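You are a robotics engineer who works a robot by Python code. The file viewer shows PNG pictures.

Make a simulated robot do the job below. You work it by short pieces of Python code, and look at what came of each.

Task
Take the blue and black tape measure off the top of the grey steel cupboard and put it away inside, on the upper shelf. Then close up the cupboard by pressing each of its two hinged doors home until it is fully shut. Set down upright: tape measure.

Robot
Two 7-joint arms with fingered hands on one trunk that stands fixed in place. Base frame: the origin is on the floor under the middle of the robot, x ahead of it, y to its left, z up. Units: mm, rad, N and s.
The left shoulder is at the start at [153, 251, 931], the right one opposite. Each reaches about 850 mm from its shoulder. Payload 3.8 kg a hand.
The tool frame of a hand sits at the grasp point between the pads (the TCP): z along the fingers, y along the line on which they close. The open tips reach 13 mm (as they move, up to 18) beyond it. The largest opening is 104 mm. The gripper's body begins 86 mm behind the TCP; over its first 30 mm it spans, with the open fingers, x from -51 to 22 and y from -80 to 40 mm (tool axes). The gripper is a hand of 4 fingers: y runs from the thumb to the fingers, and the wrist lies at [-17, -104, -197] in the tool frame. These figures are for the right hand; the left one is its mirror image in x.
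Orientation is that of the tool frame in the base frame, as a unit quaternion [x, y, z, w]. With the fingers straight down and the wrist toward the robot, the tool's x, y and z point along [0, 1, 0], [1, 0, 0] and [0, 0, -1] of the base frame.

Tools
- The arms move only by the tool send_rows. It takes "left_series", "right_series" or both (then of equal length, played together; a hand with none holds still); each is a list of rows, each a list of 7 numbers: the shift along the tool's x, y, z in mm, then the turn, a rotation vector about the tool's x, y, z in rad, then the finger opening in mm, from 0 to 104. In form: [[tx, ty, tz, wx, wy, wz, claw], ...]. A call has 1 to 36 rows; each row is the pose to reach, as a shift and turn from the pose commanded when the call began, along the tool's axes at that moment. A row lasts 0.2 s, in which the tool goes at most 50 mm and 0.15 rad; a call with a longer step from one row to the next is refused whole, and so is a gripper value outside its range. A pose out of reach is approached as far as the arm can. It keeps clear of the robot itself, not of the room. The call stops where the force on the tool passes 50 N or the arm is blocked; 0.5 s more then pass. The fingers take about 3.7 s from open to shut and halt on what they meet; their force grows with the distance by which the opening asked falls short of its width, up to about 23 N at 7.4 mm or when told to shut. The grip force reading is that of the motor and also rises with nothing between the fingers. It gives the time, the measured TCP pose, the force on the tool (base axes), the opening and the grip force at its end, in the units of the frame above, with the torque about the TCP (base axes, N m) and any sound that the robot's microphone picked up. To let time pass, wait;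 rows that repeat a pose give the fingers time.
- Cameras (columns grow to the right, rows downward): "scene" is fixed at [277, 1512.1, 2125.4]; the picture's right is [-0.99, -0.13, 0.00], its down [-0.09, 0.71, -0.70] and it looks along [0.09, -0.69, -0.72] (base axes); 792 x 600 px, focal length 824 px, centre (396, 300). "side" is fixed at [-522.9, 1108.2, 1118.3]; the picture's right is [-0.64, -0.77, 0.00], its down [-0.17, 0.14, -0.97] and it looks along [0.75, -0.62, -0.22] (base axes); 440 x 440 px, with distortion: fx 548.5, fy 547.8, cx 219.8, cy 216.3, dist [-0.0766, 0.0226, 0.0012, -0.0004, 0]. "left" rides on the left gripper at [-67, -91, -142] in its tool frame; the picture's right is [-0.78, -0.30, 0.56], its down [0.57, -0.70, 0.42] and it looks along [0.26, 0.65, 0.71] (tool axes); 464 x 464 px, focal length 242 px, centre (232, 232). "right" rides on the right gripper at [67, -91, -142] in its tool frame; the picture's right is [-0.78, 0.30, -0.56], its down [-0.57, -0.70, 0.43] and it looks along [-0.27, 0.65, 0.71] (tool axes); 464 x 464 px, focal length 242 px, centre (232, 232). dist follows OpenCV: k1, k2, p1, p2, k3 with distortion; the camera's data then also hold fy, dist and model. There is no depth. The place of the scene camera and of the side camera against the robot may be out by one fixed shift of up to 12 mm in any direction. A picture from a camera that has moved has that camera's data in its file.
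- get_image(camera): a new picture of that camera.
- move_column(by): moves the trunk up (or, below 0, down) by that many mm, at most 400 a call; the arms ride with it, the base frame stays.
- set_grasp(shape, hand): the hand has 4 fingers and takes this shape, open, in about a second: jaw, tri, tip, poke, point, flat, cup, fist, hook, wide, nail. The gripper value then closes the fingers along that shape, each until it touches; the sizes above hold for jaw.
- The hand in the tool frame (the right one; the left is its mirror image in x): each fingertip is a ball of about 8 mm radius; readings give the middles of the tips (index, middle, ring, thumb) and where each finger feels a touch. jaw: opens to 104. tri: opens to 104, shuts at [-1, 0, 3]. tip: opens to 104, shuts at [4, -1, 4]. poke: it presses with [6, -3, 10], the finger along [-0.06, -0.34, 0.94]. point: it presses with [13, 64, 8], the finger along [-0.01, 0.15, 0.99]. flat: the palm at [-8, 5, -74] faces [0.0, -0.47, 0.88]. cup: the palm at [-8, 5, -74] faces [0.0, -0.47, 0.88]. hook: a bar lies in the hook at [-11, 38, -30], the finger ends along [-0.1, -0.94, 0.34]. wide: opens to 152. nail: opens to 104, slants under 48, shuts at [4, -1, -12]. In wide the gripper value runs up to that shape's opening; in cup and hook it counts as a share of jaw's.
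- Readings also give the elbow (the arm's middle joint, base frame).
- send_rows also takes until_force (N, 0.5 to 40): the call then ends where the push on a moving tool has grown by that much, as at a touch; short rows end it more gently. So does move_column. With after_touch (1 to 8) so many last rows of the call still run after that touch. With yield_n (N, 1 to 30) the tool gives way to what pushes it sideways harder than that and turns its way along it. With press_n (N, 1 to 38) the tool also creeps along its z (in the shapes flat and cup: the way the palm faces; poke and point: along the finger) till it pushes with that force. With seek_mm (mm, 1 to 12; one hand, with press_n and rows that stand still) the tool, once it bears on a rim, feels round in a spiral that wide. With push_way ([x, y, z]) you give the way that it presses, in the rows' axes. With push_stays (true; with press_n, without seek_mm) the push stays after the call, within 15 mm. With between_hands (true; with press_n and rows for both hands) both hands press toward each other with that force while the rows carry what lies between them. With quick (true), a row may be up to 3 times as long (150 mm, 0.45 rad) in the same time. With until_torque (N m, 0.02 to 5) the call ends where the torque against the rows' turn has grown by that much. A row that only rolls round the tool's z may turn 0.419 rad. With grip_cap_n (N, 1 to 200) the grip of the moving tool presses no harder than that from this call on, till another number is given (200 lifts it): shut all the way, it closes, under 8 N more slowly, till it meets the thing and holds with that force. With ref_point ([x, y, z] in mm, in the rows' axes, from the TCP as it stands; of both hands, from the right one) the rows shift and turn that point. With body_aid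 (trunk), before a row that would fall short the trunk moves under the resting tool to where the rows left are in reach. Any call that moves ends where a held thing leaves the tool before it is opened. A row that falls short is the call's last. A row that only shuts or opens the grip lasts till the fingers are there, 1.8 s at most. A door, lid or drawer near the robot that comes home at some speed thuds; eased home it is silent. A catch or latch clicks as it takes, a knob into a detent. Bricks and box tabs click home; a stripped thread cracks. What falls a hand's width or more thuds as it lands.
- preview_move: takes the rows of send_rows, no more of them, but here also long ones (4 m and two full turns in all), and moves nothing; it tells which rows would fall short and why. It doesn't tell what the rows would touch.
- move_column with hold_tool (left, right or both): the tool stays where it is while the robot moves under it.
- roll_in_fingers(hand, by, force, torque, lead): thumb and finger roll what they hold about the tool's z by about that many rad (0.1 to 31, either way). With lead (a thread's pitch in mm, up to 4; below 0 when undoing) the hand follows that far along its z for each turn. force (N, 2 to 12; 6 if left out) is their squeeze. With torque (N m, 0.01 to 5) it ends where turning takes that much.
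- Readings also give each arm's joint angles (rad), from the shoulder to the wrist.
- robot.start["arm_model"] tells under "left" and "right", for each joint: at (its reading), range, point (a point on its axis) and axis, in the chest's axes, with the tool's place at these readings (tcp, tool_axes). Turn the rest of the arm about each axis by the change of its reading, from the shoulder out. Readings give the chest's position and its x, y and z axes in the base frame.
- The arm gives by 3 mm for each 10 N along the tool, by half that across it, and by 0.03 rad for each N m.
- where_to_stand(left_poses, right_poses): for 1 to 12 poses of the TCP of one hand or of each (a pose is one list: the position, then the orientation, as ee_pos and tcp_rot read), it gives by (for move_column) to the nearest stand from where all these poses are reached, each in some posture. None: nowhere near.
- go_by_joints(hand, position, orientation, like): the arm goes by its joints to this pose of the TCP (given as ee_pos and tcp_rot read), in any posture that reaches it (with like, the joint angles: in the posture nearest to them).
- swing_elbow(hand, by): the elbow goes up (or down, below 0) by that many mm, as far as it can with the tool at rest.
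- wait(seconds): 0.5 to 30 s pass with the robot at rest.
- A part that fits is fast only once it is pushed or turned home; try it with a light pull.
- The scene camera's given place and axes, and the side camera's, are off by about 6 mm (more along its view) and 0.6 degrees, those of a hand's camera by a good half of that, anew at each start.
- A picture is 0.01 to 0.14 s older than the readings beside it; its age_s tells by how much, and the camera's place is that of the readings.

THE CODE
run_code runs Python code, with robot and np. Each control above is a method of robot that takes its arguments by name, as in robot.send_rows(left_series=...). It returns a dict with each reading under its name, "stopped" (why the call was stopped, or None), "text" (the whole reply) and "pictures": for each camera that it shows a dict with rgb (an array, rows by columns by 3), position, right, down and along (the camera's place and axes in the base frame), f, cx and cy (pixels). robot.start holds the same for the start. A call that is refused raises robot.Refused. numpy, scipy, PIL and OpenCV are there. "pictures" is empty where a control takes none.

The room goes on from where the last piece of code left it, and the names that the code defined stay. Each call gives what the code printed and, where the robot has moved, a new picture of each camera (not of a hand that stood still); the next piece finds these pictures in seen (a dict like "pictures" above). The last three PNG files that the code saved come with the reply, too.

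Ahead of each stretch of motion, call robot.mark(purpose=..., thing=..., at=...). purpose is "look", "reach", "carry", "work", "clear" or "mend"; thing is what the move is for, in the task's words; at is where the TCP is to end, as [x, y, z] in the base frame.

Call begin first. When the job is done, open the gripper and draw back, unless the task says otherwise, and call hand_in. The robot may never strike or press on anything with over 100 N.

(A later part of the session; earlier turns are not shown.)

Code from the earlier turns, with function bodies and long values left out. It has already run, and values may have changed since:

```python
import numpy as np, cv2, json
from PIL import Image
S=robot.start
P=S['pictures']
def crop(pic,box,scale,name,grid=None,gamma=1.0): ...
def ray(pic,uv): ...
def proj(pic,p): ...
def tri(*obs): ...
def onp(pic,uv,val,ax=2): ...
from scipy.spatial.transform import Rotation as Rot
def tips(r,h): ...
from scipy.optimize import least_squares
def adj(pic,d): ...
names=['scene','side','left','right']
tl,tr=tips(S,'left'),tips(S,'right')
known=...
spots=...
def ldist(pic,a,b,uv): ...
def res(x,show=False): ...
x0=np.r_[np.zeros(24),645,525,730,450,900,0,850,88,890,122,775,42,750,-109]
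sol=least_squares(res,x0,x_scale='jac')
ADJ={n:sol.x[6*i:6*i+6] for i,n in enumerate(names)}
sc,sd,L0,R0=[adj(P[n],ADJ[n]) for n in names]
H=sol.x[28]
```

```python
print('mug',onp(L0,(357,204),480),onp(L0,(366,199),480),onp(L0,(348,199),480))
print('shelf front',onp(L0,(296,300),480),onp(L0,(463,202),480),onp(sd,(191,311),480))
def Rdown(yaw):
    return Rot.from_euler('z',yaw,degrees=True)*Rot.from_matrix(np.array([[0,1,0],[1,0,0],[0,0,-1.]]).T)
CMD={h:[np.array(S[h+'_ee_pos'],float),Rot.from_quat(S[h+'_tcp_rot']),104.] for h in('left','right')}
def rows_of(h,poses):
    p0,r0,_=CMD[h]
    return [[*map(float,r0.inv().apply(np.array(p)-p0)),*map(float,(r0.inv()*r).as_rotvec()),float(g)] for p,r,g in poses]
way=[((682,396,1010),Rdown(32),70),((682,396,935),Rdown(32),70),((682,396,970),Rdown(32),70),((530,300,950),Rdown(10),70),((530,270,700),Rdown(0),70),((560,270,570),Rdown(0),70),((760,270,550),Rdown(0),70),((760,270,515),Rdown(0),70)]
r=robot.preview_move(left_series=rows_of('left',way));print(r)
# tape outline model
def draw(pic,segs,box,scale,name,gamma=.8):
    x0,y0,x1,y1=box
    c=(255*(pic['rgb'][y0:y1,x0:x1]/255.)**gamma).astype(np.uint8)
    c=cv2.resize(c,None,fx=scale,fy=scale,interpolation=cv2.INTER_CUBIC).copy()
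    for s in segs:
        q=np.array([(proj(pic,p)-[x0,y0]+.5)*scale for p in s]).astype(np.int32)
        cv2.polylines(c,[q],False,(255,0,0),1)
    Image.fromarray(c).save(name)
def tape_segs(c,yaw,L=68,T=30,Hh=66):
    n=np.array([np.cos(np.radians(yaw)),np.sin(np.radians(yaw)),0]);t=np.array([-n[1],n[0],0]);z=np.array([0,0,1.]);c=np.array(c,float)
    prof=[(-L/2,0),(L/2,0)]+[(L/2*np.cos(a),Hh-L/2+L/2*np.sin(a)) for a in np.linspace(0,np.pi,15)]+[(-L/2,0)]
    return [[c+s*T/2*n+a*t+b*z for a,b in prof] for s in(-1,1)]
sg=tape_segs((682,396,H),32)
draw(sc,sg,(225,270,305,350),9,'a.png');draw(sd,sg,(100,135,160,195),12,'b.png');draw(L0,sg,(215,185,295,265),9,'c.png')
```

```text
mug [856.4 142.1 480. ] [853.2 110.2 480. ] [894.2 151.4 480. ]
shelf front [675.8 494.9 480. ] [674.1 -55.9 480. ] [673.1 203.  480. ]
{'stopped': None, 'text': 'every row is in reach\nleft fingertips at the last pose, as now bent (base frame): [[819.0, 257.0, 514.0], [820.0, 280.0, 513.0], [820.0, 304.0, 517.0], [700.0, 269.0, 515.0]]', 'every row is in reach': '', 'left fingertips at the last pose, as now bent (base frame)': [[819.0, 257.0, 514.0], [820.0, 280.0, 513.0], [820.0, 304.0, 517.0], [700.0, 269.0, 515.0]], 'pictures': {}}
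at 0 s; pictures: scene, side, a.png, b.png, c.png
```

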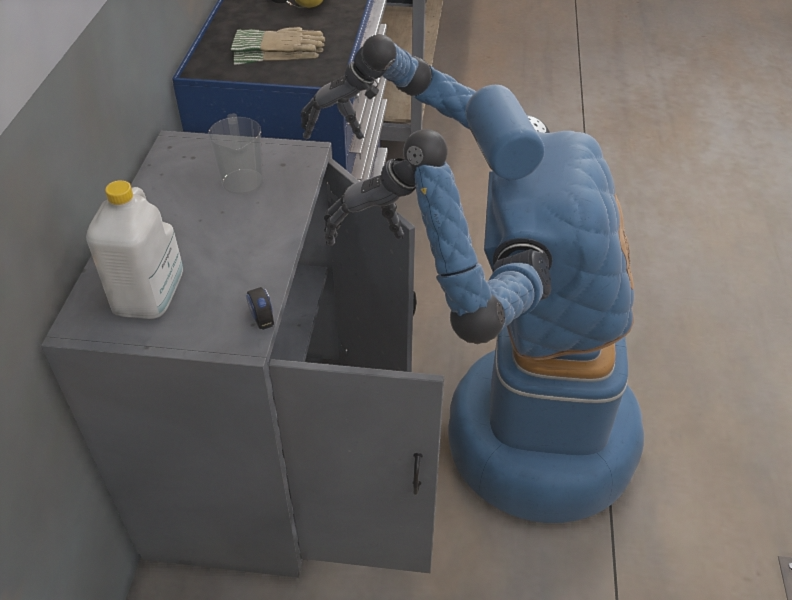

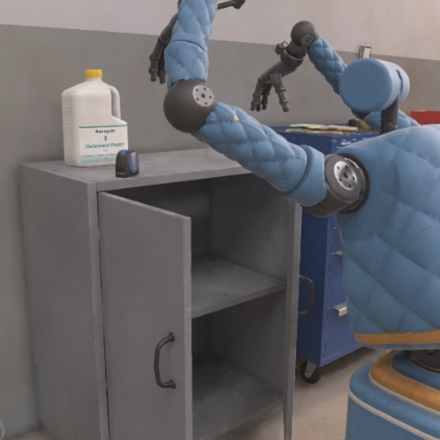

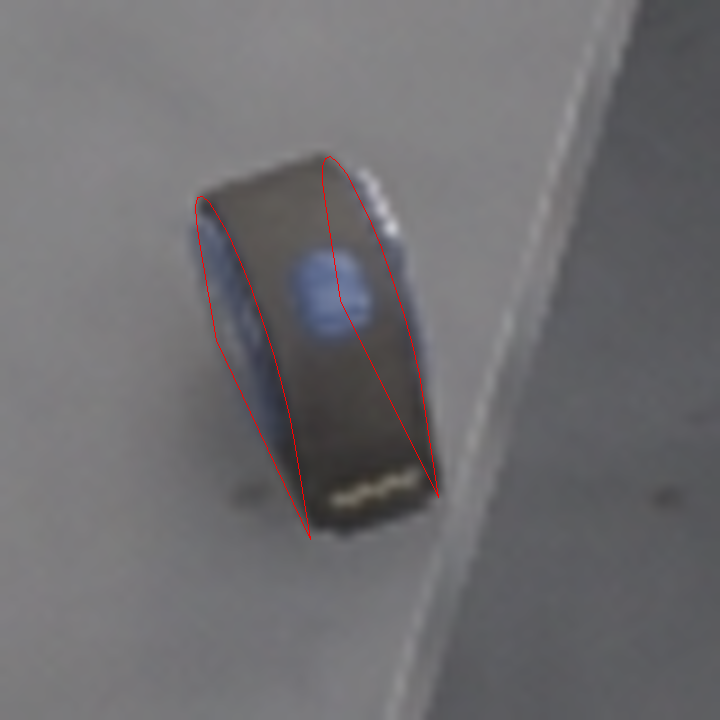

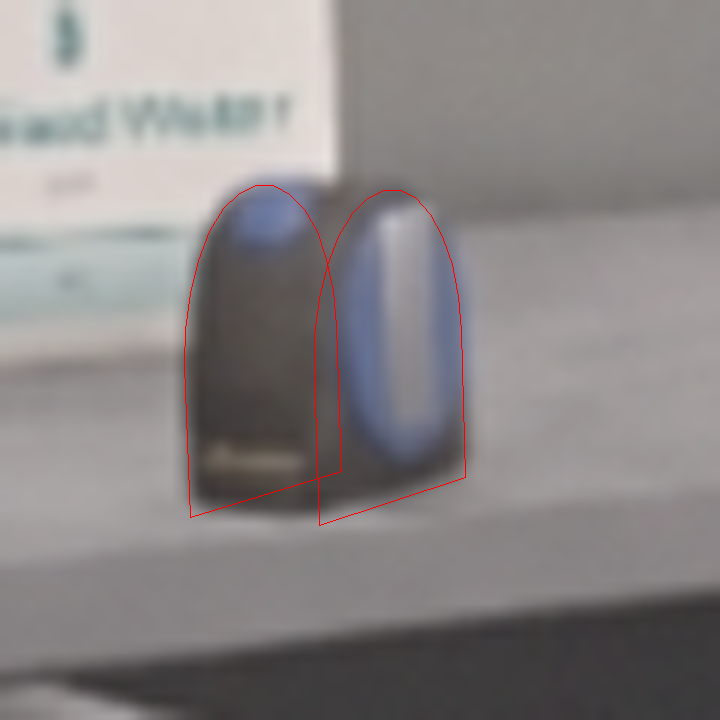

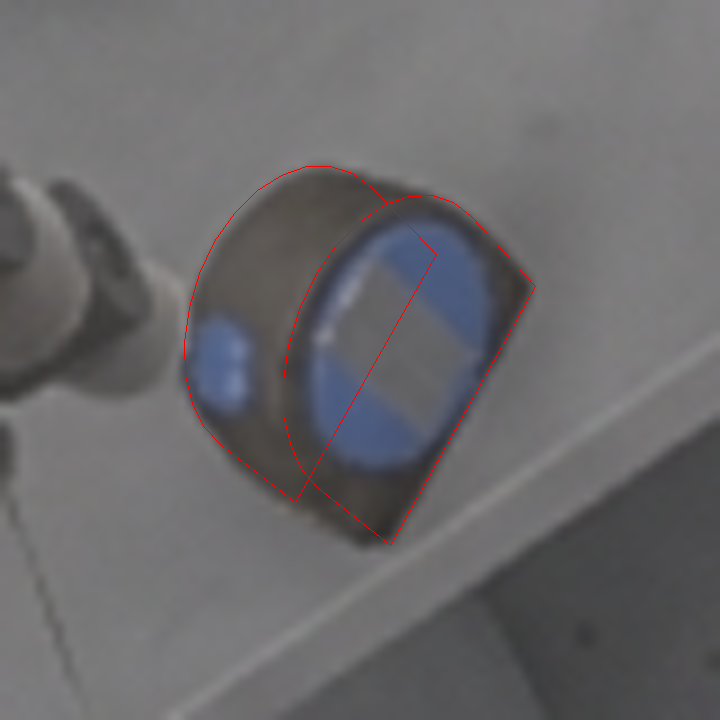

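```python
from scipy.interpolate import PchipInterpolator, CubicSpline
def plan(h,way,v=36,w=0.11,start=None,nmin=3):
    p0,r0,g0=start or CMD[h]
    pts=[(np.array(p0,float),r0,g0)]+[(np.array(p,float),r,g) for p,r,g in way]
    Y=np.array([np.r_[p,(r0.inv()*r).as_rotvec(),g] for p,r,g in pts])
    d=[max(np.linalg.norm(b[0]-a[0])/v,(a[1].inv()*b[1]).magnitude()/w,1e-3) for a,b in zip(pts,pts[1:])]
    s=np.r_[0,np.cumsum(d)];f=PchipInterpolator(s,Y)
    n=max(nmin,int(np.ceil(s[-1]+2)))
    vel=np.array([min(1,(i+.6)/2.6,(n-1-i+.6)/2.6) for i in range(n)])
    ss=np.cumsum(vel)/vel.sum()*s[-1]
    return [(y[:3],r0*Rot.from_rotvec(y[3:6]),float(np.clip(y[6],0,104))) for y in f(ss)]
LAST={}
def show(r,hs=('left','right')):
    print('t',r.get('time'),'stopped',r['stopped'])
    for k,v in r.items():
        if k in('text','pictures','stopped','time'):continue
        if k.startswith('left') and 'left' not in hs: continue
        if k.startswith('right') and 'right' not in hs: continue
        print('  ',k,v)
def run(quiet=False,left=None,right=None,**kw):
    a={h+'_series':rows_of(h,ps) for h,ps in(('left',left),('right',right)) if ps}
    r=robot.send_rows(**a,**kw)
    for h,ps in(('left',left),('right',right)):
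        if not ps: continue
        if r['stopped'] or 'press_n' in kw or 'yield_n' in kw:
            CMD[h]=[np.array(r[h+'_ee_pos'],float),Rot.from_quat(r[h+'_tcp_rot']),ps[-1][2]]
        else: CMD[h]=[np.array(ps[-1][0],float),ps[-1][1],ps[-1][2]]
    LAST.update(r)
    if not quiet: show(r,[h for h,ps in(('left',left),('right',right)) if ps])
    return r
robot.mark(purpose='reach',thing='tape measure',at=[682,396,936])
r=robot.set_grasp(shape='tri',hand='left');show(r,['left'])
ps=plan('left',[((630,392,1060),Rdown(26),82),((681,396,995),Rdown(32),74)])
print(len(ps))
r=run(left=ps)
```

```text
t 0.9 stopped None
   left_ee_pos [461.1, 381.2, 1140.3]
   left_tcp_rot [0.707, 0.707, 0.0, 0.001]
   left_wrist_force [0.3, 0.6, -0.2]
   left_moment [-0.03, -0.03, 0.0]
   left_gripper_width 103.6
   left_grip_force 0.0
   left_shape tri
   left_fingertips [[-12.5, 59.2, 2.8], [11.1, 60.2, 4.4], [29.0, -7.9, -49.4], [0.2, -59.9, 1.2]]
   left_joint angles [2.969, 1.068, -1.45, 1.593, 1.782, -2.019, 0.586]
   left_elbow [243.1, 520.5, 1089.1]
   trunk travel left (down, up) [-88.0, 668.0]
   chest position [138.8, 0.0, 937.3]
   chest axes [[0.9328, -0.0005, -0.3605], [0.0, 1.0, -0.0012], [0.3605, 0.0011, 0.9328]]
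10
t 4.1 stopped None
   left_ee_pos [677.5, 394.7, 998.2]
   left_tcp_rot [0.485, 0.874, -0.001, 0.002]
   left_wrist_force [0.6, -0.9, 0.9]
   left_moment [0.03, 0.0, 0.0]
   left_gripper_width 72.4
   left_grip_force 0.1
   left_shape tri
   left_fingertips [[-11.0, 44.7, 4.2], [10.2, 44.9, 3.8], [29.9, -6.6, -53.3], [-0.6, -45.7, 2.7]]
   left_joint angles [2.557, 0.881, -1.66, 1.419, 1.33, -1.686, 0.99]
   left_elbow [340.5, 479.9, 1060.7]
   left joints allow a turn about the tool's z of [1.745, -1.396]
   trunk travel left (down, up) [-88.0, 668.0]
   chest position [139.3, -0.1, 937.2]
   chest axes [[0.9326, -0.0004, -0.361], [0.0, 1.0, -0.001], [0.361, 0.0009, 0.9326]]
at 4 s; pictures: scene, left, side
```

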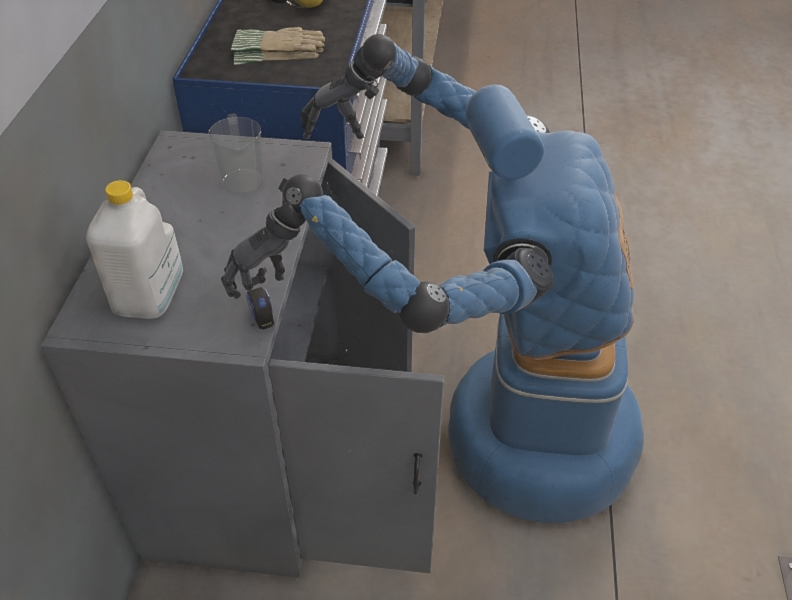

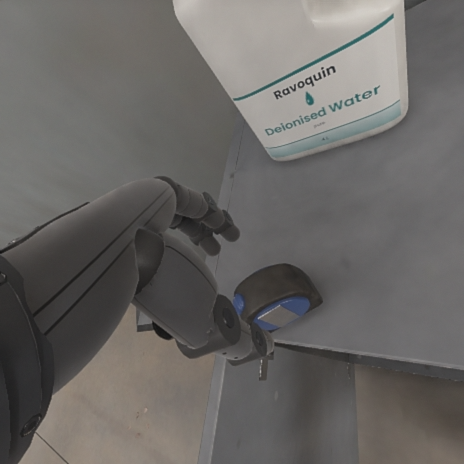

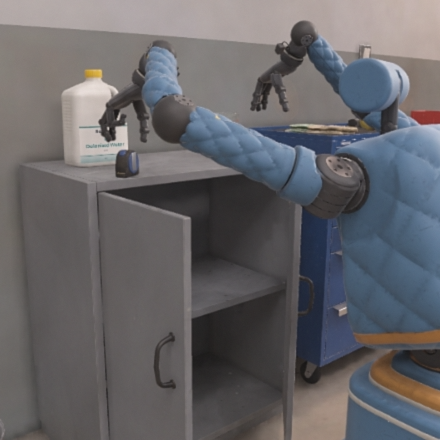

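```python
def cam(n): return adj(seen[n],ADJ[n])
L1=cam('left')
draw(L1,sg,(190,200,350,380),6,'a.png')
print(onp(L1,(323,302),H))
print(L1['position'],seen['left']['position'], np.array(r['left_ee_pos'])+Rot.from_quat(r['left_tcp_rot']).apply([-67,-91,-142]))
```

```text
[686.9 359.3 898.8]
[ 636.28   291.414 1144.946] [ 636.3  291.1 1141.6] [ 635.375  290.222 1140.481]
at 4 s; pictures: a.png
```

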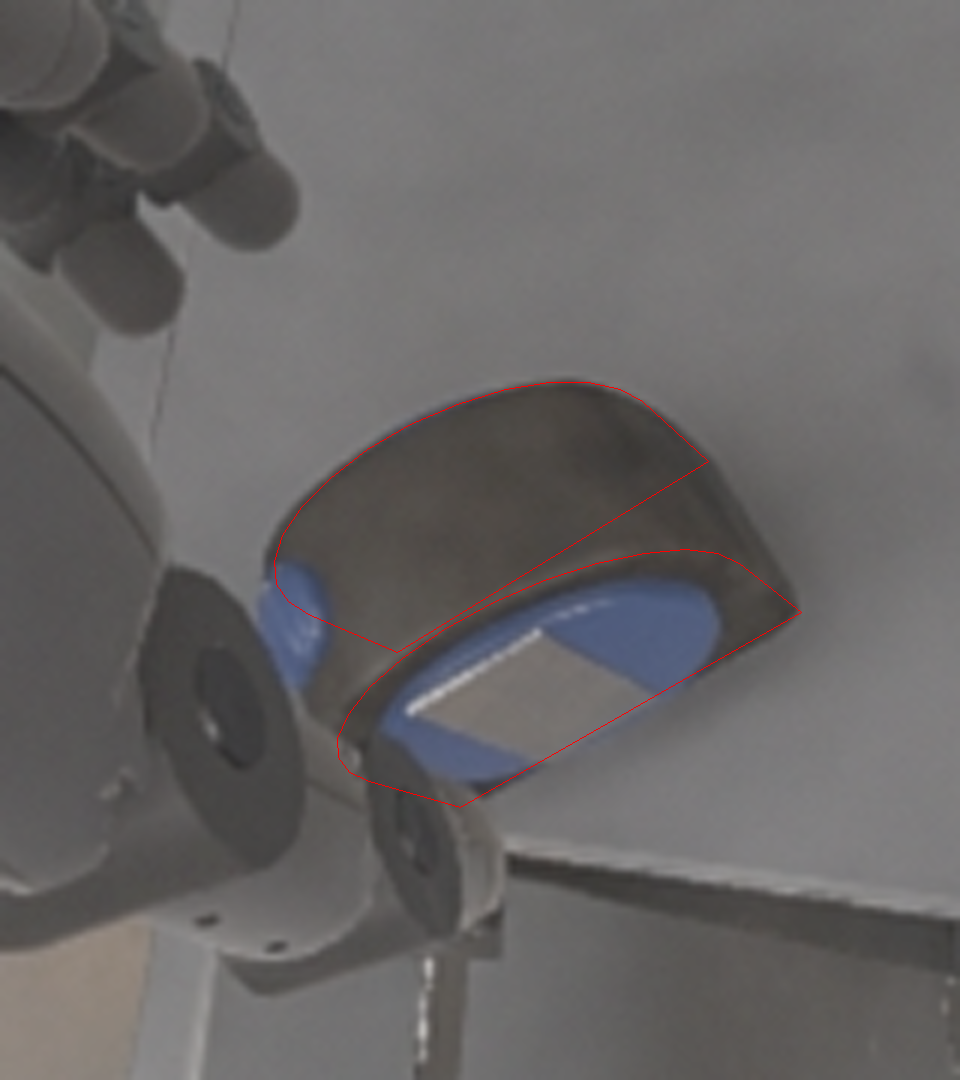

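```python
CMD['left'][0]=np.array(r['left_ee_pos'],float)
ps=plan('left',[((681,395.5,939),Rdown(32),60)],v=20)
r=run(left=ps)
if np.linalg.norm(np.array(r['left_ee_pos'])-[681,395.5,939])<3 and not r['stopped']:
    r=run(left=[(CMD['left'][0],CMD['left'][1],g) for g in (20,20,20)],grip_cap_n=16)
```

```text
t 5.5 stopped None
   left_ee_pos [683.3, 396.8, 936.3]
   left_tcp_rot [0.485, 0.874, -0.001, 0.002]
   left_wrist_force [-0.5, -0.4, -0.7]
   left_moment [0.01, -0.01, 0.0]
   left_gripper_width 59.0
   left_grip_force 0.0
   left_shape tri
   left_fingertips [[-10.2, 38.1, 3.8], [10.3, 38.0, 3.9], [29.9, -6.6, -53.3], [-0.4, -38.2, 2.9]]
   left_joint angles [2.478, 0.951, -1.709, 1.55, 1.292, -1.59, 1.082]
   left_elbow [334.3, 496.7, 1038.5]
   left joints allow a turn about the tool's z of [1.92, -1.571]
   trunk travel left (down, up) [-88.0, 668.0]
   chest position [139.2, 0.0, 937.5]
   chest axes [[0.9327, -0.0004, -0.3607], [0.0, 1.0, -0.0012], [0.3607, 0.0011, 0.9327]]
at 6 s; pictures: scene, left, side
```

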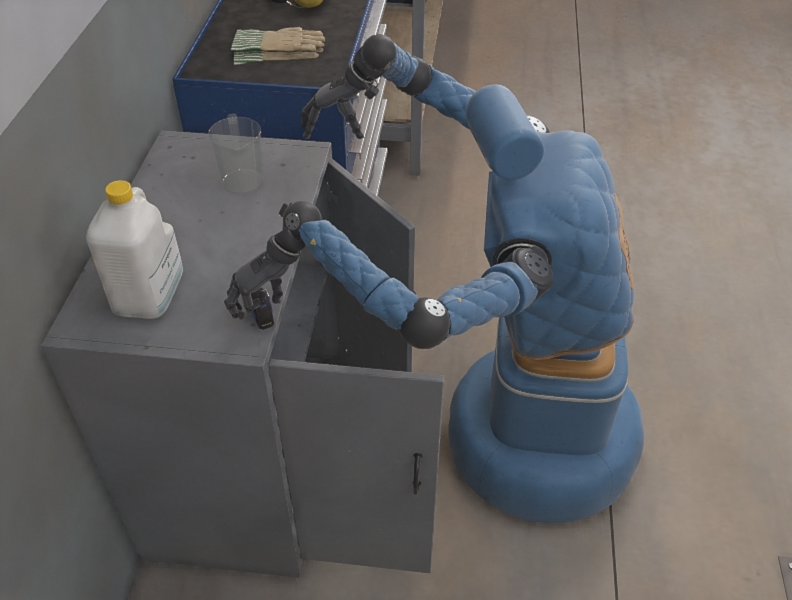

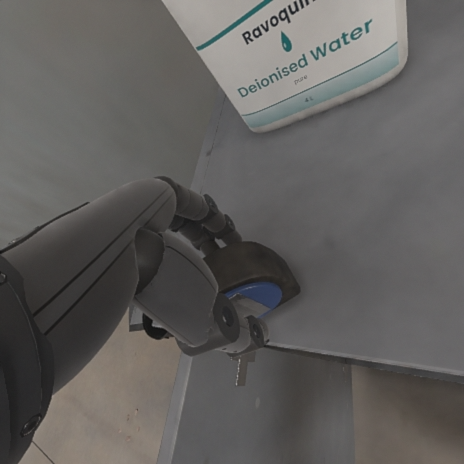

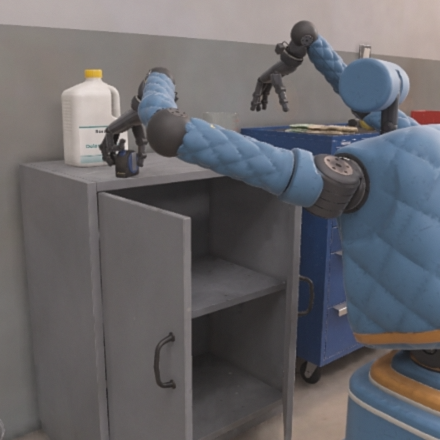

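```python
CMD['left'][0]=np.array([684.2,396.8,935.8])
p=np.array([681.5,395.5,936]);
r=run(left=[(p,Rdown(32),54),(p,Rdown(32),20),(p,Rdown(32),20)],grip_cap_n=18)
```

```text
t 7.4 stopped None
   left_ee_pos [681.8, 394.5, 938.7]
   left_tcp_rot [0.485, 0.874, -0.001, 0.002]
   left_wrist_force [-0.8, -1.1, 0.4]
   left_mean force [0.01, -0.21, 0.02]
   left_moment [0.01, 0.05, 0.01]
   left_gripper_width 27.3
   left_grip_force 18.2
   left_shape tri
   left_fingertips [[-8.9, 20.8, 4.5], [11.5, 21.2, 4.0], [30.4, -7.5, -61.1], [0.2, -22.0, 3.0]]
   left_touch [[-8.7, 16.4, 3.3], [11.3, 16.3, 4.5], None, [0.2, -16.0, 2.8]]
   left_joint angles [2.482, 0.955, -1.707, 1.559, 1.293, -1.597, 1.087]
   left_elbow [333.4, 495.4, 1037.3]
   left joints allow a turn about the tool's z of [1.92, -1.571]
   trunk travel left (down, up) [-88.0, 668.0]
   chest position [139.2, -0.1, 937.5]
   chest axes [[0.9327, -0.0004, -0.3606], [0.0, 1.0, -0.0011], [0.3606, 0.001, 0.9327]]
at 7 s; pictures: scene, left, side
```

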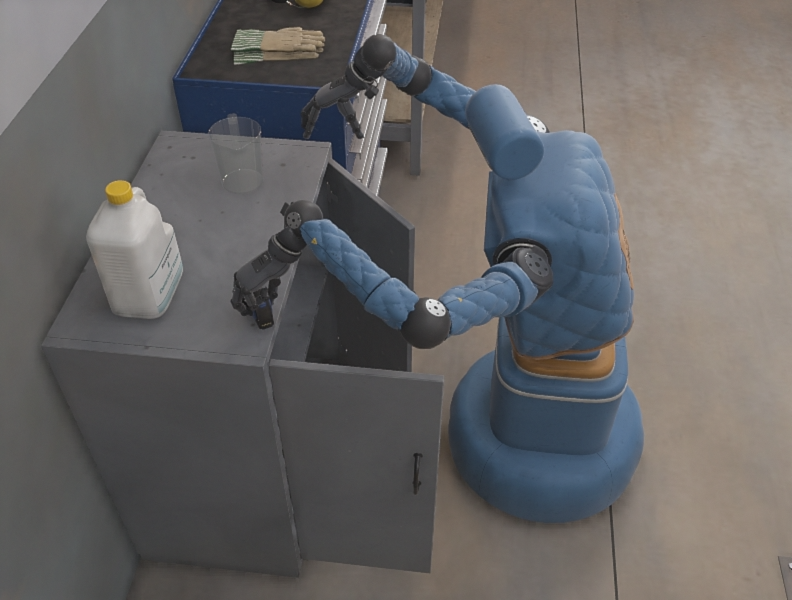

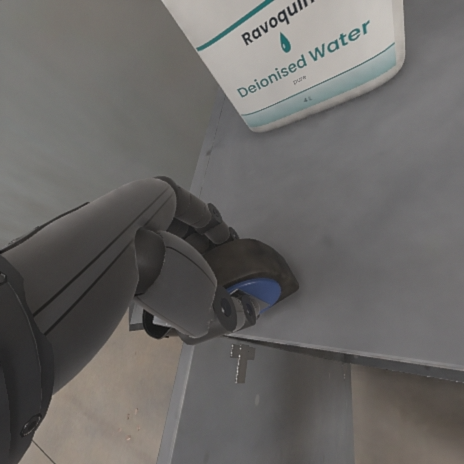

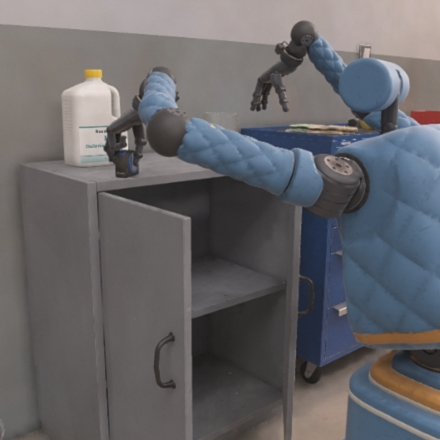

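```python
GR=dict(r); Lg=cam('left')
AM=S['arm_model']
def fk(h,q,rd=None):
    rd=rd or LAST
    m=AM[h];Rc=np.array(rd['chest axes']).T;pc=np.array(rd['chest position'])
    Rm=np.eye(3);t=np.zeros(3);pts=[];axs=[]
    for i in range(7):
        a=np.array(m['axis'][i]);a=a/np.linalg.norm(a);p=np.array(m['point'][i])
        pts.append(Rc@(Rm@p+t)+pc);axs.append(Rc@Rm@a)
        Ri=Rot.from_rotvec(a*(q[i]-m['at'][i])).as_matrix()
        t=Rm@(p-Ri@p)+t;Rm=Rm@Ri
    return Rc@(Rm@np.array(m['tcp'])+t)+pc,Rot.from_matrix(Rc@Rm@np.array(m['tool_axes']).T),np.array(pts),np.array(axs)
def jac(h,q):
    p,R_,pts,axs=fk(h,q)
    return p,R_,pts,np.vstack([np.cross(axs,p-pts).T/1000,axs.T])
def ik(h,q,pt,Rt,q_rest=None,k=0,it=8):
    q=np.array(q,float);lim=np.array(AM[h]['range'])
    for i in range(it):
        p,R_,pts,J=jac(h,q)
        e=np.r_[(pt-p)/1000,(Rt*R_.inv()).as_rotvec()]
        Ji=J.T@np.linalg.inv(J@J.T+1e-6*np.eye(6))
        dq=Ji@e
        if q_rest is not None and i==0: dq+=k*(np.eye(7)-Ji@J)@(q_rest-q)
        q=np.clip(q+dq,lim[:,0]-.02,lim[:,1]+.02)
    return q
p,R_,pts,_=fk('left',r['left_joint angles']);print(p,R_.as_quat(),pts)
q=S['left_joint angles']
st=(np.array(S['left_ee_pos']),Rdown(0),104)
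for p,R_,g in plan('left',[((630,392,1060),Rdown(26),82),((681,396,995),Rdown(32),74)],start=st): q=ik('left',q,p,R_)
print(q,fk('left',q)[2][3])
q=ik('left',q,np.array([683,397,936]),Rdown(32));print(q,fk('left',q)[2][3])
```

```text
[676.405 392.952 942.572] [0.486 0.874 0.001 0.004] [[ 153.19   180.394  931.892]
 [ 153.228  249.394  931.892]
 [ 200.928  328.395  960.935]
 [ 334.744  495.657 1037.873]
 [ 422.105  466.387 1075.978]
 [ 577.298  352.575 1138.467]
 [ 605.774  369.933 1094.685]]
[ 2.575  0.868 -1.726  1.395  1.353 -1.643  0.985] [ 340.858  476.589 1066.07 ]
[ 2.497  0.943 -1.759  1.531  1.306 -1.563  1.078] [ 336.24   493.278 1040.764]
at 7 s; pictures: none, as the robot has not moved
```

```python
HL=np.array([648.,497.]);HR=np.array([648.,-197.])
def boxd(p,lo,hi):
    d=np.maximum(np.maximum(np.array(lo)-p,p-np.array(hi)),0);return np.linalg.norm(d,axis=-1)
def door_frame(side,ang):
    a=np.radians(ang);s=1 if side=='L' else -1
    u=np.array([-np.sin(a),-s*np.cos(a),0]);n=np.array([-np.cos(a),s*np.sin(a),0])
    return np.r_[HL if side=='L' else HR,0],u,n
def doord(p,side,ang):
    o,u,n=door_frame(side,ang);l=np.stack([(p-o)@u,(p-o)@n,p[:,2]],1)
    return np.minimum(boxd(l,[0,-12,40],[352,10,877]),boxd(l,[298,0,490],[318,55,625]))
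def spheres(h,q):
    p,R_,pts,_=fk(h,q);s=1 if h=='right' else -1
    out={'upper':(np.linspace(pts[1],pts[3],8),50),'elbow':(pts[3][None],55),'fore':(np.linspace(pts[3],pts[5],8),45),
     'hand':(p+R_.apply(np.linspace([-17*s,-104,-197],[-12*s,20,-80],5)),42),'cam':(p+R_.apply([[67*s,-91,-142]]),30)}
    return out
def clear(h,q,aL=89,aR=46):
    o={}
    for n,(c,rad) in spheres(h,q).items():
        for k,d in(('Ld',doord(c,'L',aL)),('Rd',doord(c,'R',aR)),('top',boxd(c,[646,-225,879],[1096,525,900])),('shelf',boxd(c,[673,-205,460],[1096,505,481])),('sideL',boxd(c,[646,505,0],[1096,525,900])),('sideR',boxd(c,[646,-225,0],[1096,-205,900]))):
            v=d.min()-rad
            if k not in o or v<o[k][0]:o[k]=(int(v),n)
    return o
def sim(h,ps,q=None,every=2,**kw):
    q=np.array(LAST[h+'_joint angles'] if q is None else q)
    for i,(p,R_,g) in enumerate(ps):
        q=ik(h,q,p,R_);pp,RR,pts,_=fk(h,q)
        if i%every==0 or i==len(ps)-1:
            c=clear(h,q,**kw)
            print(i,p.round(0),'err',int(np.linalg.norm(pp-p)),'el',pts[3].round(0),q.round(2),{k:v for k,v in c.items() if v[0]<90})
    return q
for yaw,y in((0,250),(20,250)):
    ps=plan('left',[((672,390,975),Rdown(32),20),((580,310,950),Rdown(22),20),((560,y,780),Rdown(yaw),20),((610,y,600),Rdown(yaw),20),((745,y+20,550),Rdown(yaw),20)])
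    print(yaw);q=sim('left',ps)
```

```text
0
0 [680. 395. 947.] err 0 el [ 338.  492. 1041.] [ 2.48  0.94 -1.71  1.52  1.3  -1.6   1.06] {'top': (84, 'hand')}
2 [657. 379. 973.] err 0 el [ 331.  492. 1051.] [ 2.54  0.94 -1.68  1.58  1.34 -1.68  1.09] {}
4 [592. 325. 958.] err 0 el [ 310.  509. 1045.] [ 2.57  1.02 -1.64  1.91  1.42 -1.73  1.23] {}
6 [571. 288. 922.] err 0 el [ 308.  515. 1033.] [ 2.53  1.05 -1.64  2.08  1.42 -1.64  1.25] {'Ld': (87, 'upper'), 'top': (75, 'hand')}
8 [563. 260. 847.] err 0 el [ 308.  525. 1004.] [ 2.39  1.11 -1.69  2.24  1.3  -1.44  1.23] {'Ld': (65, 'upper'), 'top': (27, 'hand')}
10 [560. 250. 769.] err 0 el [311. 529. 975.] [ 2.24  1.13 -1.79  2.31  1.09 -1.29  1.27] {'Ld': (42, 'upper'), 'top': (30, 'hand')}
12 [572. 250. 690.] err 0 el [326. 523. 946.] [ 2.07  1.09 -1.89  2.26  0.85 -1.17  1.36] {'Ld': (15, 'fore'), 'top': (74, 'hand')}
14 [597. 250. 620.] err 0 el [348. 508. 918.] [ 1.92  1.01 -1.95  2.1   0.68 -1.05  1.42] {'Ld': (-17, 'fore')}
16 [636. 252. 580.] err 0 el [370. 488. 902.] [ 1.85  0.91 -1.96  1.9   0.65 -0.93  1.41] {'Ld': (-30, 'elbow')}
18 [708. 264. 555.] err 0 el [402. 452. 891.] [ 1.82  0.76 -1.97  1.54  0.79 -0.75  1.26] {'Ld': (-23, 'elbow'), 'top': (84, 'fore')}
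20 [745. 270. 550.] err 0 el [418. 430. 887.] [ 1.81  0.67 -1.98  1.34  0.92 -0.66  1.13] {'Ld': (-2, 'elbow'), 'top': (70, 'fore')}
20
0 [680. 395. 947.] err 0 el [ 338.  492. 1041.] [ 2.48  0.94 -1.71  1.52  1.3  -1.6   1.06] {'top': (84, 'hand')}
2 [657. 379. 973.] err 0 el [ 330.  493. 1051.] [ 2.54  0.94 -1.68  1.58  1.34 -1.68  1.08] {}
4 [592. 325. 958.] err 0 el [ 308.  510. 1044.] [ 2.57  1.03 -1.64  1.91  1.42 -1.72  1.21] {}
6 [571. 288. 922.] err 0 el [ 313.  510. 1039.] [ 2.53  1.03 -1.65  2.08  1.41 -1.69  1.35] {'top': (76, 'hand')}
8 [563. 260. 847.] err 0 el [ 328.  508. 1018.] [ 2.42  1.01 -1.72  2.24  1.28 -1.61  1.54] {'Ld': (76, 'upper'), 'top': (31, 'hand')}
10 [560. 250. 769.] err 0 el [342. 506. 990.] [ 2.27  1.   -1.83  2.31  1.08 -1.53  1.67] {'Ld': (55, 'upper'), 'top': (35, 'hand')}
12 [572. 250. 690.] err 0 el [358. 499. 957.] [ 2.11  0.97 -1.93  2.26  0.85 -1.42  1.76] {'Ld': (24, 'elbow'), 'top': (77, 'hand')}
14 [597. 250. 620.] err 0 el [377. 483. 926.] [ 1.96  0.89 -2.    2.1   0.7  -1.3   1.81] {'Ld': (-6, 'elbow')}
16 [636. 252. 580.] err 0 el [395. 464. 907.] [ 1.89  0.81 -2.01  1.9   0.67 -1.18  1.79] {'Ld': (-20, 'elbow')}
18 [708. 264. 555.] err 0 el [419. 430. 893.] [ 1.84  0.68 -2.    1.54  0.75 -0.99  1.64] {'Ld': (-1, 'elbow'), 'top': (82, 'fore')}
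20 [745. 270. 550.] err 0 el [431. 410. 887.] [ 1.82  0.6  -1.99  1.35  0.83 -0.91  1.54] {'Ld': (17, 'elbow'), 'top': (67, 'fore')}
at 7 s; pictures: none, as the robot has not moved
```

```python
def summ(h,ps,q=None,**kw):
    q=np.array(LAST[h+'_joint angles'] if q is None else q);o={};err=0;lim=np.array(AM[h]['range']);lm=9
    for i,(p,R_,g) in enumerate(ps):
        q=ik(h,q,p,R_,it=4);pp,RR,pts,_=fk(h,q);err=max(err,np.linalg.norm(pp-p));lm=min(lm,(q-lim[:,0]).min(),(lim[:,1]-q).min())
        for k,v in clear(h,q,**kw).items():
            if k not in o or v[0]<o[k][0]:o[k]=(*v,i)
    return {k:v for k,v in o.items() if v[0]<100},int(err),round(lm,2),pts[3].round(0)
for yaw in(32,45,60):
  for y in(190,220,250):
    ps=plan('left',[((672,388,975),Rdown(32),20),((570,290,950),Rdown((32+yaw)/2),20),((550,y,780),Rdown(yaw),20),((640,y,610),Rdown(yaw),20),((740,y+20,550),Rdown(yaw),20),((745,y+20,521),Rdown(yaw),20)])
    print(yaw,y,summ('left',ps))
```

```text
32 190 ({'Ld': (39, 'elbow', 16), 'Rd': (67, 'cam', 12), 'top': (42, 'hand', 10), 'shelf': (78, 'hand', 22)}, 0, np.float64(0.18), array([456., 343., 868.]))
32 220 ({'Ld': (19, 'elbow', 16), 'Rd': (89, 'cam', 11), 'top': (42, 'hand', 9), 'shelf': (78, 'hand', 21)}, 0, np.float64(0.18), array([449., 364., 868.]))
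32 250 ({'Ld': (2, 'elbow', 16), 'top': (42, 'hand', 9), 'shelf': (78, 'hand', 21)}, 0, np.float64(0.18), array([441., 383., 869.]))
45 190 ({'Ld': (59, 'elbow', 16), 'Rd': (66, 'fore', 13), 'top': (47, 'hand', 10), 'shelf': (78, 'hand', 22)}, 0, np.float64(0.11), array([463., 318., 866.]))
45 220 ({'Ld': (38, 'elbow', 15), 'Rd': (88, 'fore', 12), 'top': (47, 'hand', 9), 'shelf': (78, 'hand', 21)}, 0, np.float64(0.11), array([457., 340., 867.]))
45 250 ({'Ld': (19, 'elbow', 16), 'top': (46, 'hand', 9), 'shelf': (78, 'hand', 21)}, 0, np.float64(0.12), array([450., 361., 867.]))
60 190 ({'Ld': (79, 'elbow', 15), 'Rd': (65, 'fore', 13), 'top': (40, 'cam', 13), 'shelf': (78, 'hand', 22)}, 0, np.float64(0.03), array([467., 285., 859.]))
60 220 ({'Ld': (57, 'elbow', 15), 'Rd': (85, 'fore', 12), 'top': (41, 'cam', 13), 'shelf': (78, 'hand', 21)}, 0, np.float64(0.03), array([464., 309., 861.]))
60 250 ({'Ld': (37, 'elbow', 15), 'top': (41, 'cam', 12), 'shelf': (78, 'hand', 21)}, 0, np.float64(0.03), array([459., 331., 862.]))
at 7 s; pictures: none, as the robot has not moved
```

```python
CMD['left'][0]=np.array([681.8,394.8,938.2])
ps=plan('left',[((673,388,975),Rdown(32),20),((570,285,950),Rdown(38),20),((550,205,770),Rdown(45),20)])
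ps2=plan('left',[((640,205,610),Rdown(48),20),((748,228,545),Rdown(48),20)],start=ps[-1])
print(robot.preview_move(left_series=rows_of('left',ps+ps2))['text'])
print(summ('left',ps+ps2))
robot.mark(purpose='carry',thing='tape measure',at=[752,230,520])
r=run(left=ps)
```

```text
every row is in reach
left fingertips at the last pose, as now bent (base frame): [[768.0, 237.0, 540.0], [754.0, 251.0, 540.0], [721.0, 243.0, 605.0], [733.0, 211.0, 541.0]]
({'Ld': (51, 'elbow', 17), 'Rd': (78, 'fore', 15), 'top': (47, 'hand', 10)}, 0, np.float64(0.12), array([462., 332., 879.]))
t 10.9 stopped None
   left_ee_pos [549.5, 205.3, 769.1]
   left_tcp_rot [0.384, 0.923, 0.0, -0.001]
   left_wrist_force [-0.3, -0.2, -2.7]
   left_moment [0.0, 0.0, 0.01]
   left_gripper_width 27.2
   left_grip_force 17.8
   left_shape tri
   left_fingertips [[-8.9, 20.8, 4.5], [11.5, 21.2, 4.0], [30.3, -3.9, -65.4], [0.2, -22.0, 3.0]]
   left_touch [[-9.3, 16.0, 4.0], [11.0, 15.5, 4.2], None, [-0.3, -16.1, 3.0]]
   left_joint angles [2.358, 0.672, -1.897, 2.232, 1.306, -1.756, 2.274]
   left_elbow [401.1, 427.9, 1033.1]
   left joints allow a turn about the tool's z of [4.887, -1.396]
   trunk travel left (down, up) [-88.0, 668.0]
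   chest position [138.7, 0.5, 938.3]
   chest axes [[0.9326, -0.0003, -0.3609], [0.0, 1.0, -0.0007], [0.3609, 0.0006, 0.9326]]
at 11 s; pictures: scene, left, side
```

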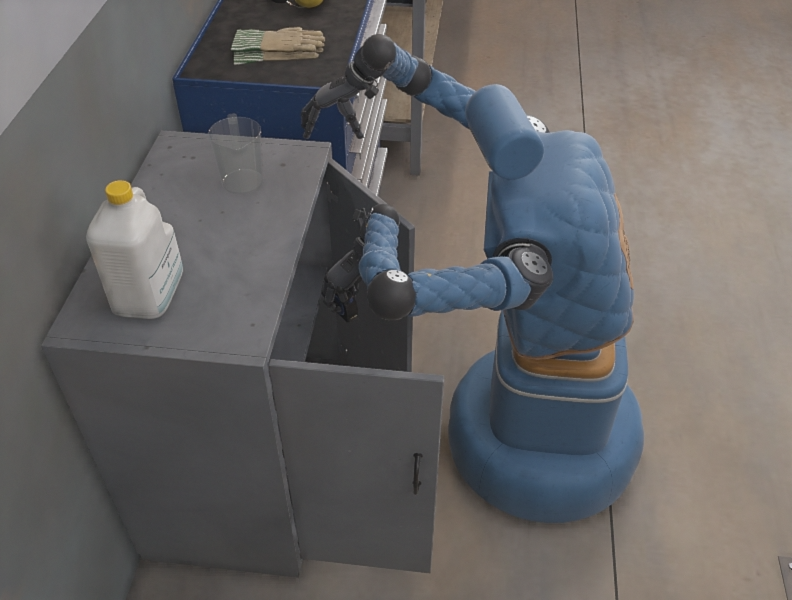

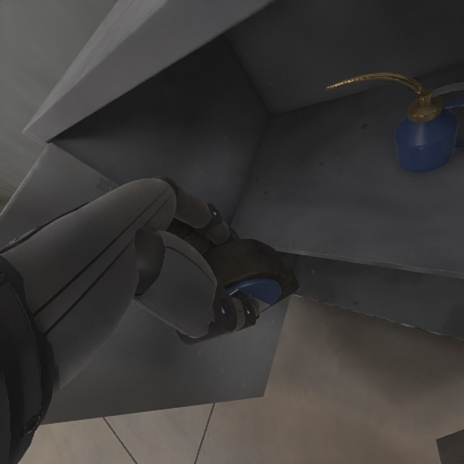

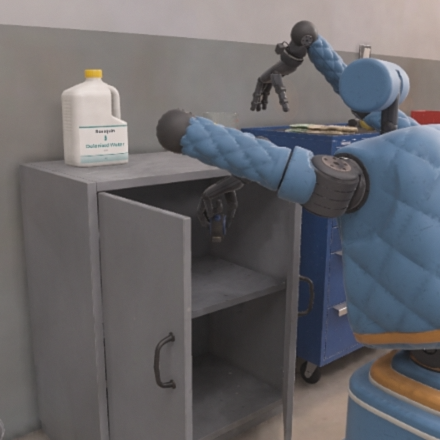

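```python
L2=cam('left')
crop(L2,(200,40,464,340),4,'a.png',20,.55)
print('can base',onp(L2,(425,172),480),onp(L2,(398,160),480),onp(L2,(452,153),480))
for z in(600,620,640,660,680,700,720,750): 
    t=onp(L2,(327,88),z);print('spout tip',t,'side px',proj(sd,t).round(0),'L0',proj(L0,t).round(0))
print('neck',[onp(L2,(425,93),z) for z in(580,600,620)])
print('handle',[onp(L2,(463,103),z) for z in(540,560,580)], [onp(L0,(372,181),z) for z in(490,510,530)])
print('shelf front',onp(L2,(463,272),480),onp(L2,(290,251),480),'back corner',onp(L2,(271,113),480))
q=sim('left',ps2,every=1)
```

```text
can base [847.8 118.4 480. ] [878.3 160.5 480. ] [882.8  86.3 480. ]
spout tip [968.9 278.1 600. ] side px [116. 254.] L0 [296. 190.]
spout tip [941.1 266.4 620. ] side px [123. 249.] L0 [301. 190.]
spout tip [913.4 254.7 640. ] side px [131. 244.] L0 [306. 189.]
spout tip [885.7 243.  660. ] side px [139. 239.] L0 [311. 189.]
spout tip [858.  231.4 680. ] side px [147. 234.] L0 [317. 188.]
spout tip [830.2 219.7 700. ] side px [155. 229.] L0 [324. 187.]
spout tip [802.5 208.  720. ] side px [163. 224.] L0 [331. 186.]
spout tip [760.9 190.5 750. ] side px [175. 216.] L0 [343. 185.]
neck [array([920.1, 125.9, 580. ]), array([896.9, 124. , 600. ]), array([873.8, 122.1, 620. ])]
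handle [array([927.2,  80.8, 540. ]), array([906.1,  81.5, 560. ]), array([885. ,  82.2, 580. ])] [array([893.8,  56.9, 490. ]), array([880.6,  63.3, 510. ]), array([867.5,  69.8, 530. ])]
shelf front [678.6  62.3 480. ] [671.7 319.1 480. ] back corner [1096.8  506.9  480. ]
0 [552. 205. 761.] err 0 el [ 407.  427. 1027.] [ 2.33  0.67 -1.92  2.21  1.27 -1.74  2.27] {'Rd': (89, 'fore'), 'top': (53, 'hand')}
1 [560. 205. 738.] err 0 el [ 413.  423. 1015.] [ 2.28  0.65 -1.95  2.18  1.22 -1.71  2.29] {'Rd': (80, 'fore'), 'top': (59, 'hand')}
2 [575. 205. 703.] err 0 el [424. 415. 997.] [ 2.21  0.62 -2.    2.11  1.14 -1.66  2.31] {'Ld': (81, 'elbow'), 'Rd': (78, 'fore'), 'top': (61, 'cam')}
3 [592. 205. 671.] err 0 el [432. 406. 978.] [ 2.14  0.59 -2.03  2.03  1.08 -1.61  2.31] {'Ld': (71, 'elbow'), 'Rd': (88, 'fore'), 'top': (63, 'cam')}
4 [612. 205. 642.] err 0 el [440. 396. 962.] [ 2.08  0.55 -2.06  1.92  1.03 -1.55  2.3 ] {'Ld': (64, 'elbow'), 'top': (75, 'hand')}
5 [634. 205. 616.] err 0 el [447. 385. 946.] [ 2.03  0.51 -2.07  1.81  1.   -1.49  2.27] {'Ld': (63, 'elbow'), 'top': (70, 'fore')}
6 [658. 206. 594.] err 0 el [452. 373. 931.] [ 1.98  0.47 -2.08  1.67  0.98 -1.43  2.22] {'Ld': (66, 'elbow'), 'top': (66, 'fore')}
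7 [686. 212. 574.] err 0 el [457. 361. 917.] [ 1.93  0.43 -2.08  1.52  0.98 -1.35  2.15] {'Ld': (72, 'elbow'), 'top': (62, 'fore')}
8 [719. 220. 557.] err 0 el [461. 345. 901.] [ 1.88  0.38 -2.08  1.33  0.99 -1.27  2.06] {'Ld': (83, 'elbow'), 'top': (57, 'fore')}
9 [740. 226. 548.] err 0 el [463. 333. 891.] [ 1.85  0.34 -2.08  1.19  1.01 -1.22  1.98] {'top': (56, 'fore')}
10 [748. 228. 545.] err 0 el [464. 328. 887.] [ 1.83  0.32 -2.07  1.14  1.02 -1.2   1.95] {'top': (55, 'fore')}
at 11 s; pictures: a.png
```

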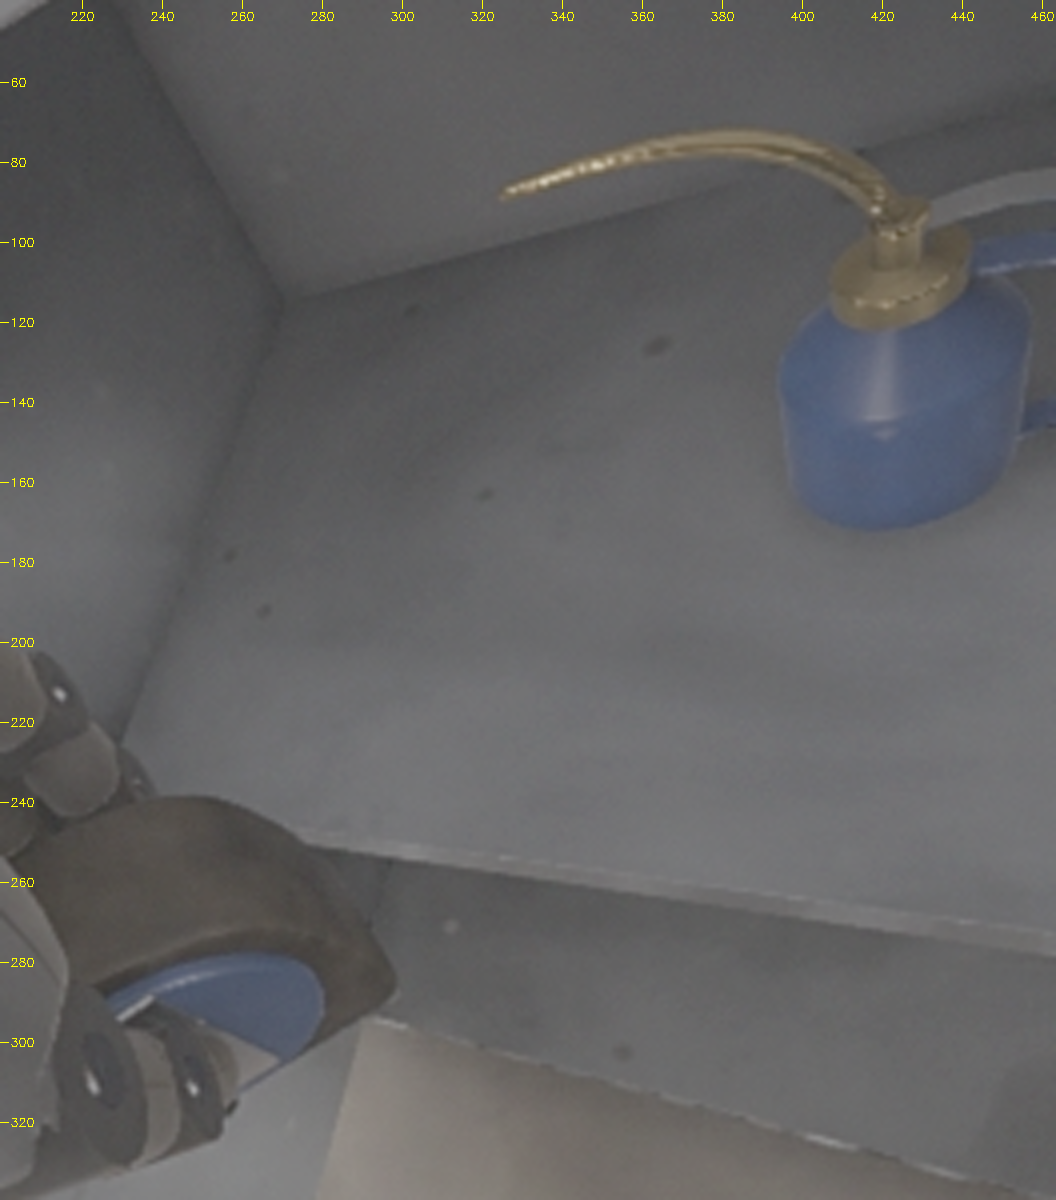

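```python
ps=plan('left',[((640,210,610),Rdown(47),20),((735,236,552),Rdown(47),20),((748,240,529),Rdown(47),20)])
print(summ('left',ps))
robot.mark(purpose='carry',thing='tape measure',at=[748,240,520])
r=run(left=ps)
if not r['stopped']:
    r=run(left=[(np.array([748,240,z]),Rdown(47),20) for z in np.arange(527,510,-2.)],until_force=2.5)
```

```text
({'Ld': (60, 'elbow', 5), 'Rd': (78, 'fore', 2), 'top': (52, 'fore', 8), 'shelf': (86, 'hand', 11)}, 0, np.float64(0.27), array([461., 332., 878.]))
t 13.8 stopped None
   left_ee_pos [747.2, 238.7, 527.9]
   left_tcp_rot [0.368, 0.93, 0.001, 0.0]
   left_wrist_force [0.2, -0.7, -2.8]
   left_moment [-0.01, 0.01, -0.05]
   left_gripper_width 27.2
   left_grip_force 18.2
   left_shape tri
   left_fingertips [[-8.9, 20.8, 4.5], [11.5, 21.2, 4.0], [30.3, -3.9, -65.4], [0.2, -22.0, 3.0]]
   left_touch [[-8.7, 16.1, 3.8], [10.5, 15.6, 4.5], None, [0.2, -15.7, 2.8]]
   left_joint angles [1.82, 0.349, -2.093, 1.162, 0.983, -1.164, 1.969]
   left_elbow [460.0, 338.9, 881.7]
   left joints allow a turn about the tool's z of [1.047, -0.698]
   trunk travel left (down, up) [-88.0, 668.0]
   chest position [139.2, 0.4, 938.3]
   chest axes [[0.9325, -0.0002, -0.3613], [0.0, 1.0, -0.0006], [0.3613, 0.0005, 0.9325]]
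t 15.5 stopped stopped in row 6 (left hand): the force on the tool changed by as much as was asked; the commanded pose now lies on the row's line, as far along as the tool got
   left_ee_pos [748.0, 237.7, 521.5]
   left_tcp_rot [0.368, 0.93, 0.001, 0.0]
   left_wrist_force [0.8, 0.6, -3.2]
   left_moment [0.01, 0.02, -0.01]
   left_gripper_width 27.2
   left_grip_force 17.9
   left_shape tri
   left_fingertips [[-8.9, 20.8, 4.5], [11.5, 21.2, 4.0], [30.3, -3.9, -65.4], [0.2, -22.0, 3.0]]
   left_touch [[-9.3, 16.6, 4.1], [11.2, 15.4, 3.4], None, [-0.3, -16.9, 3.4]]
   left_joint angles [1.803, 0.339, -2.089, 1.134, 0.977, -1.152, 1.963]
   left_elbow [458.0, 333.8, 875.8]
   left joints allow a turn about the tool's z of [1.047, -0.698]
   trunk travel left (down, up) [-89.0, 667.0]
   chest position [139.2, 0.4, 938.3]
   chest axes [[0.9325, -0.0002, -0.3612], [0.0, 1.0, -0.0005], [0.3612, 0.0005, 0.9325]]
   stopped in row 6 (left hand) the force on the tool changed by as much as was asked; the commanded pose now lies on the row's line, as far along as the tool got
at 16 s; pictures: scene, left, side
```

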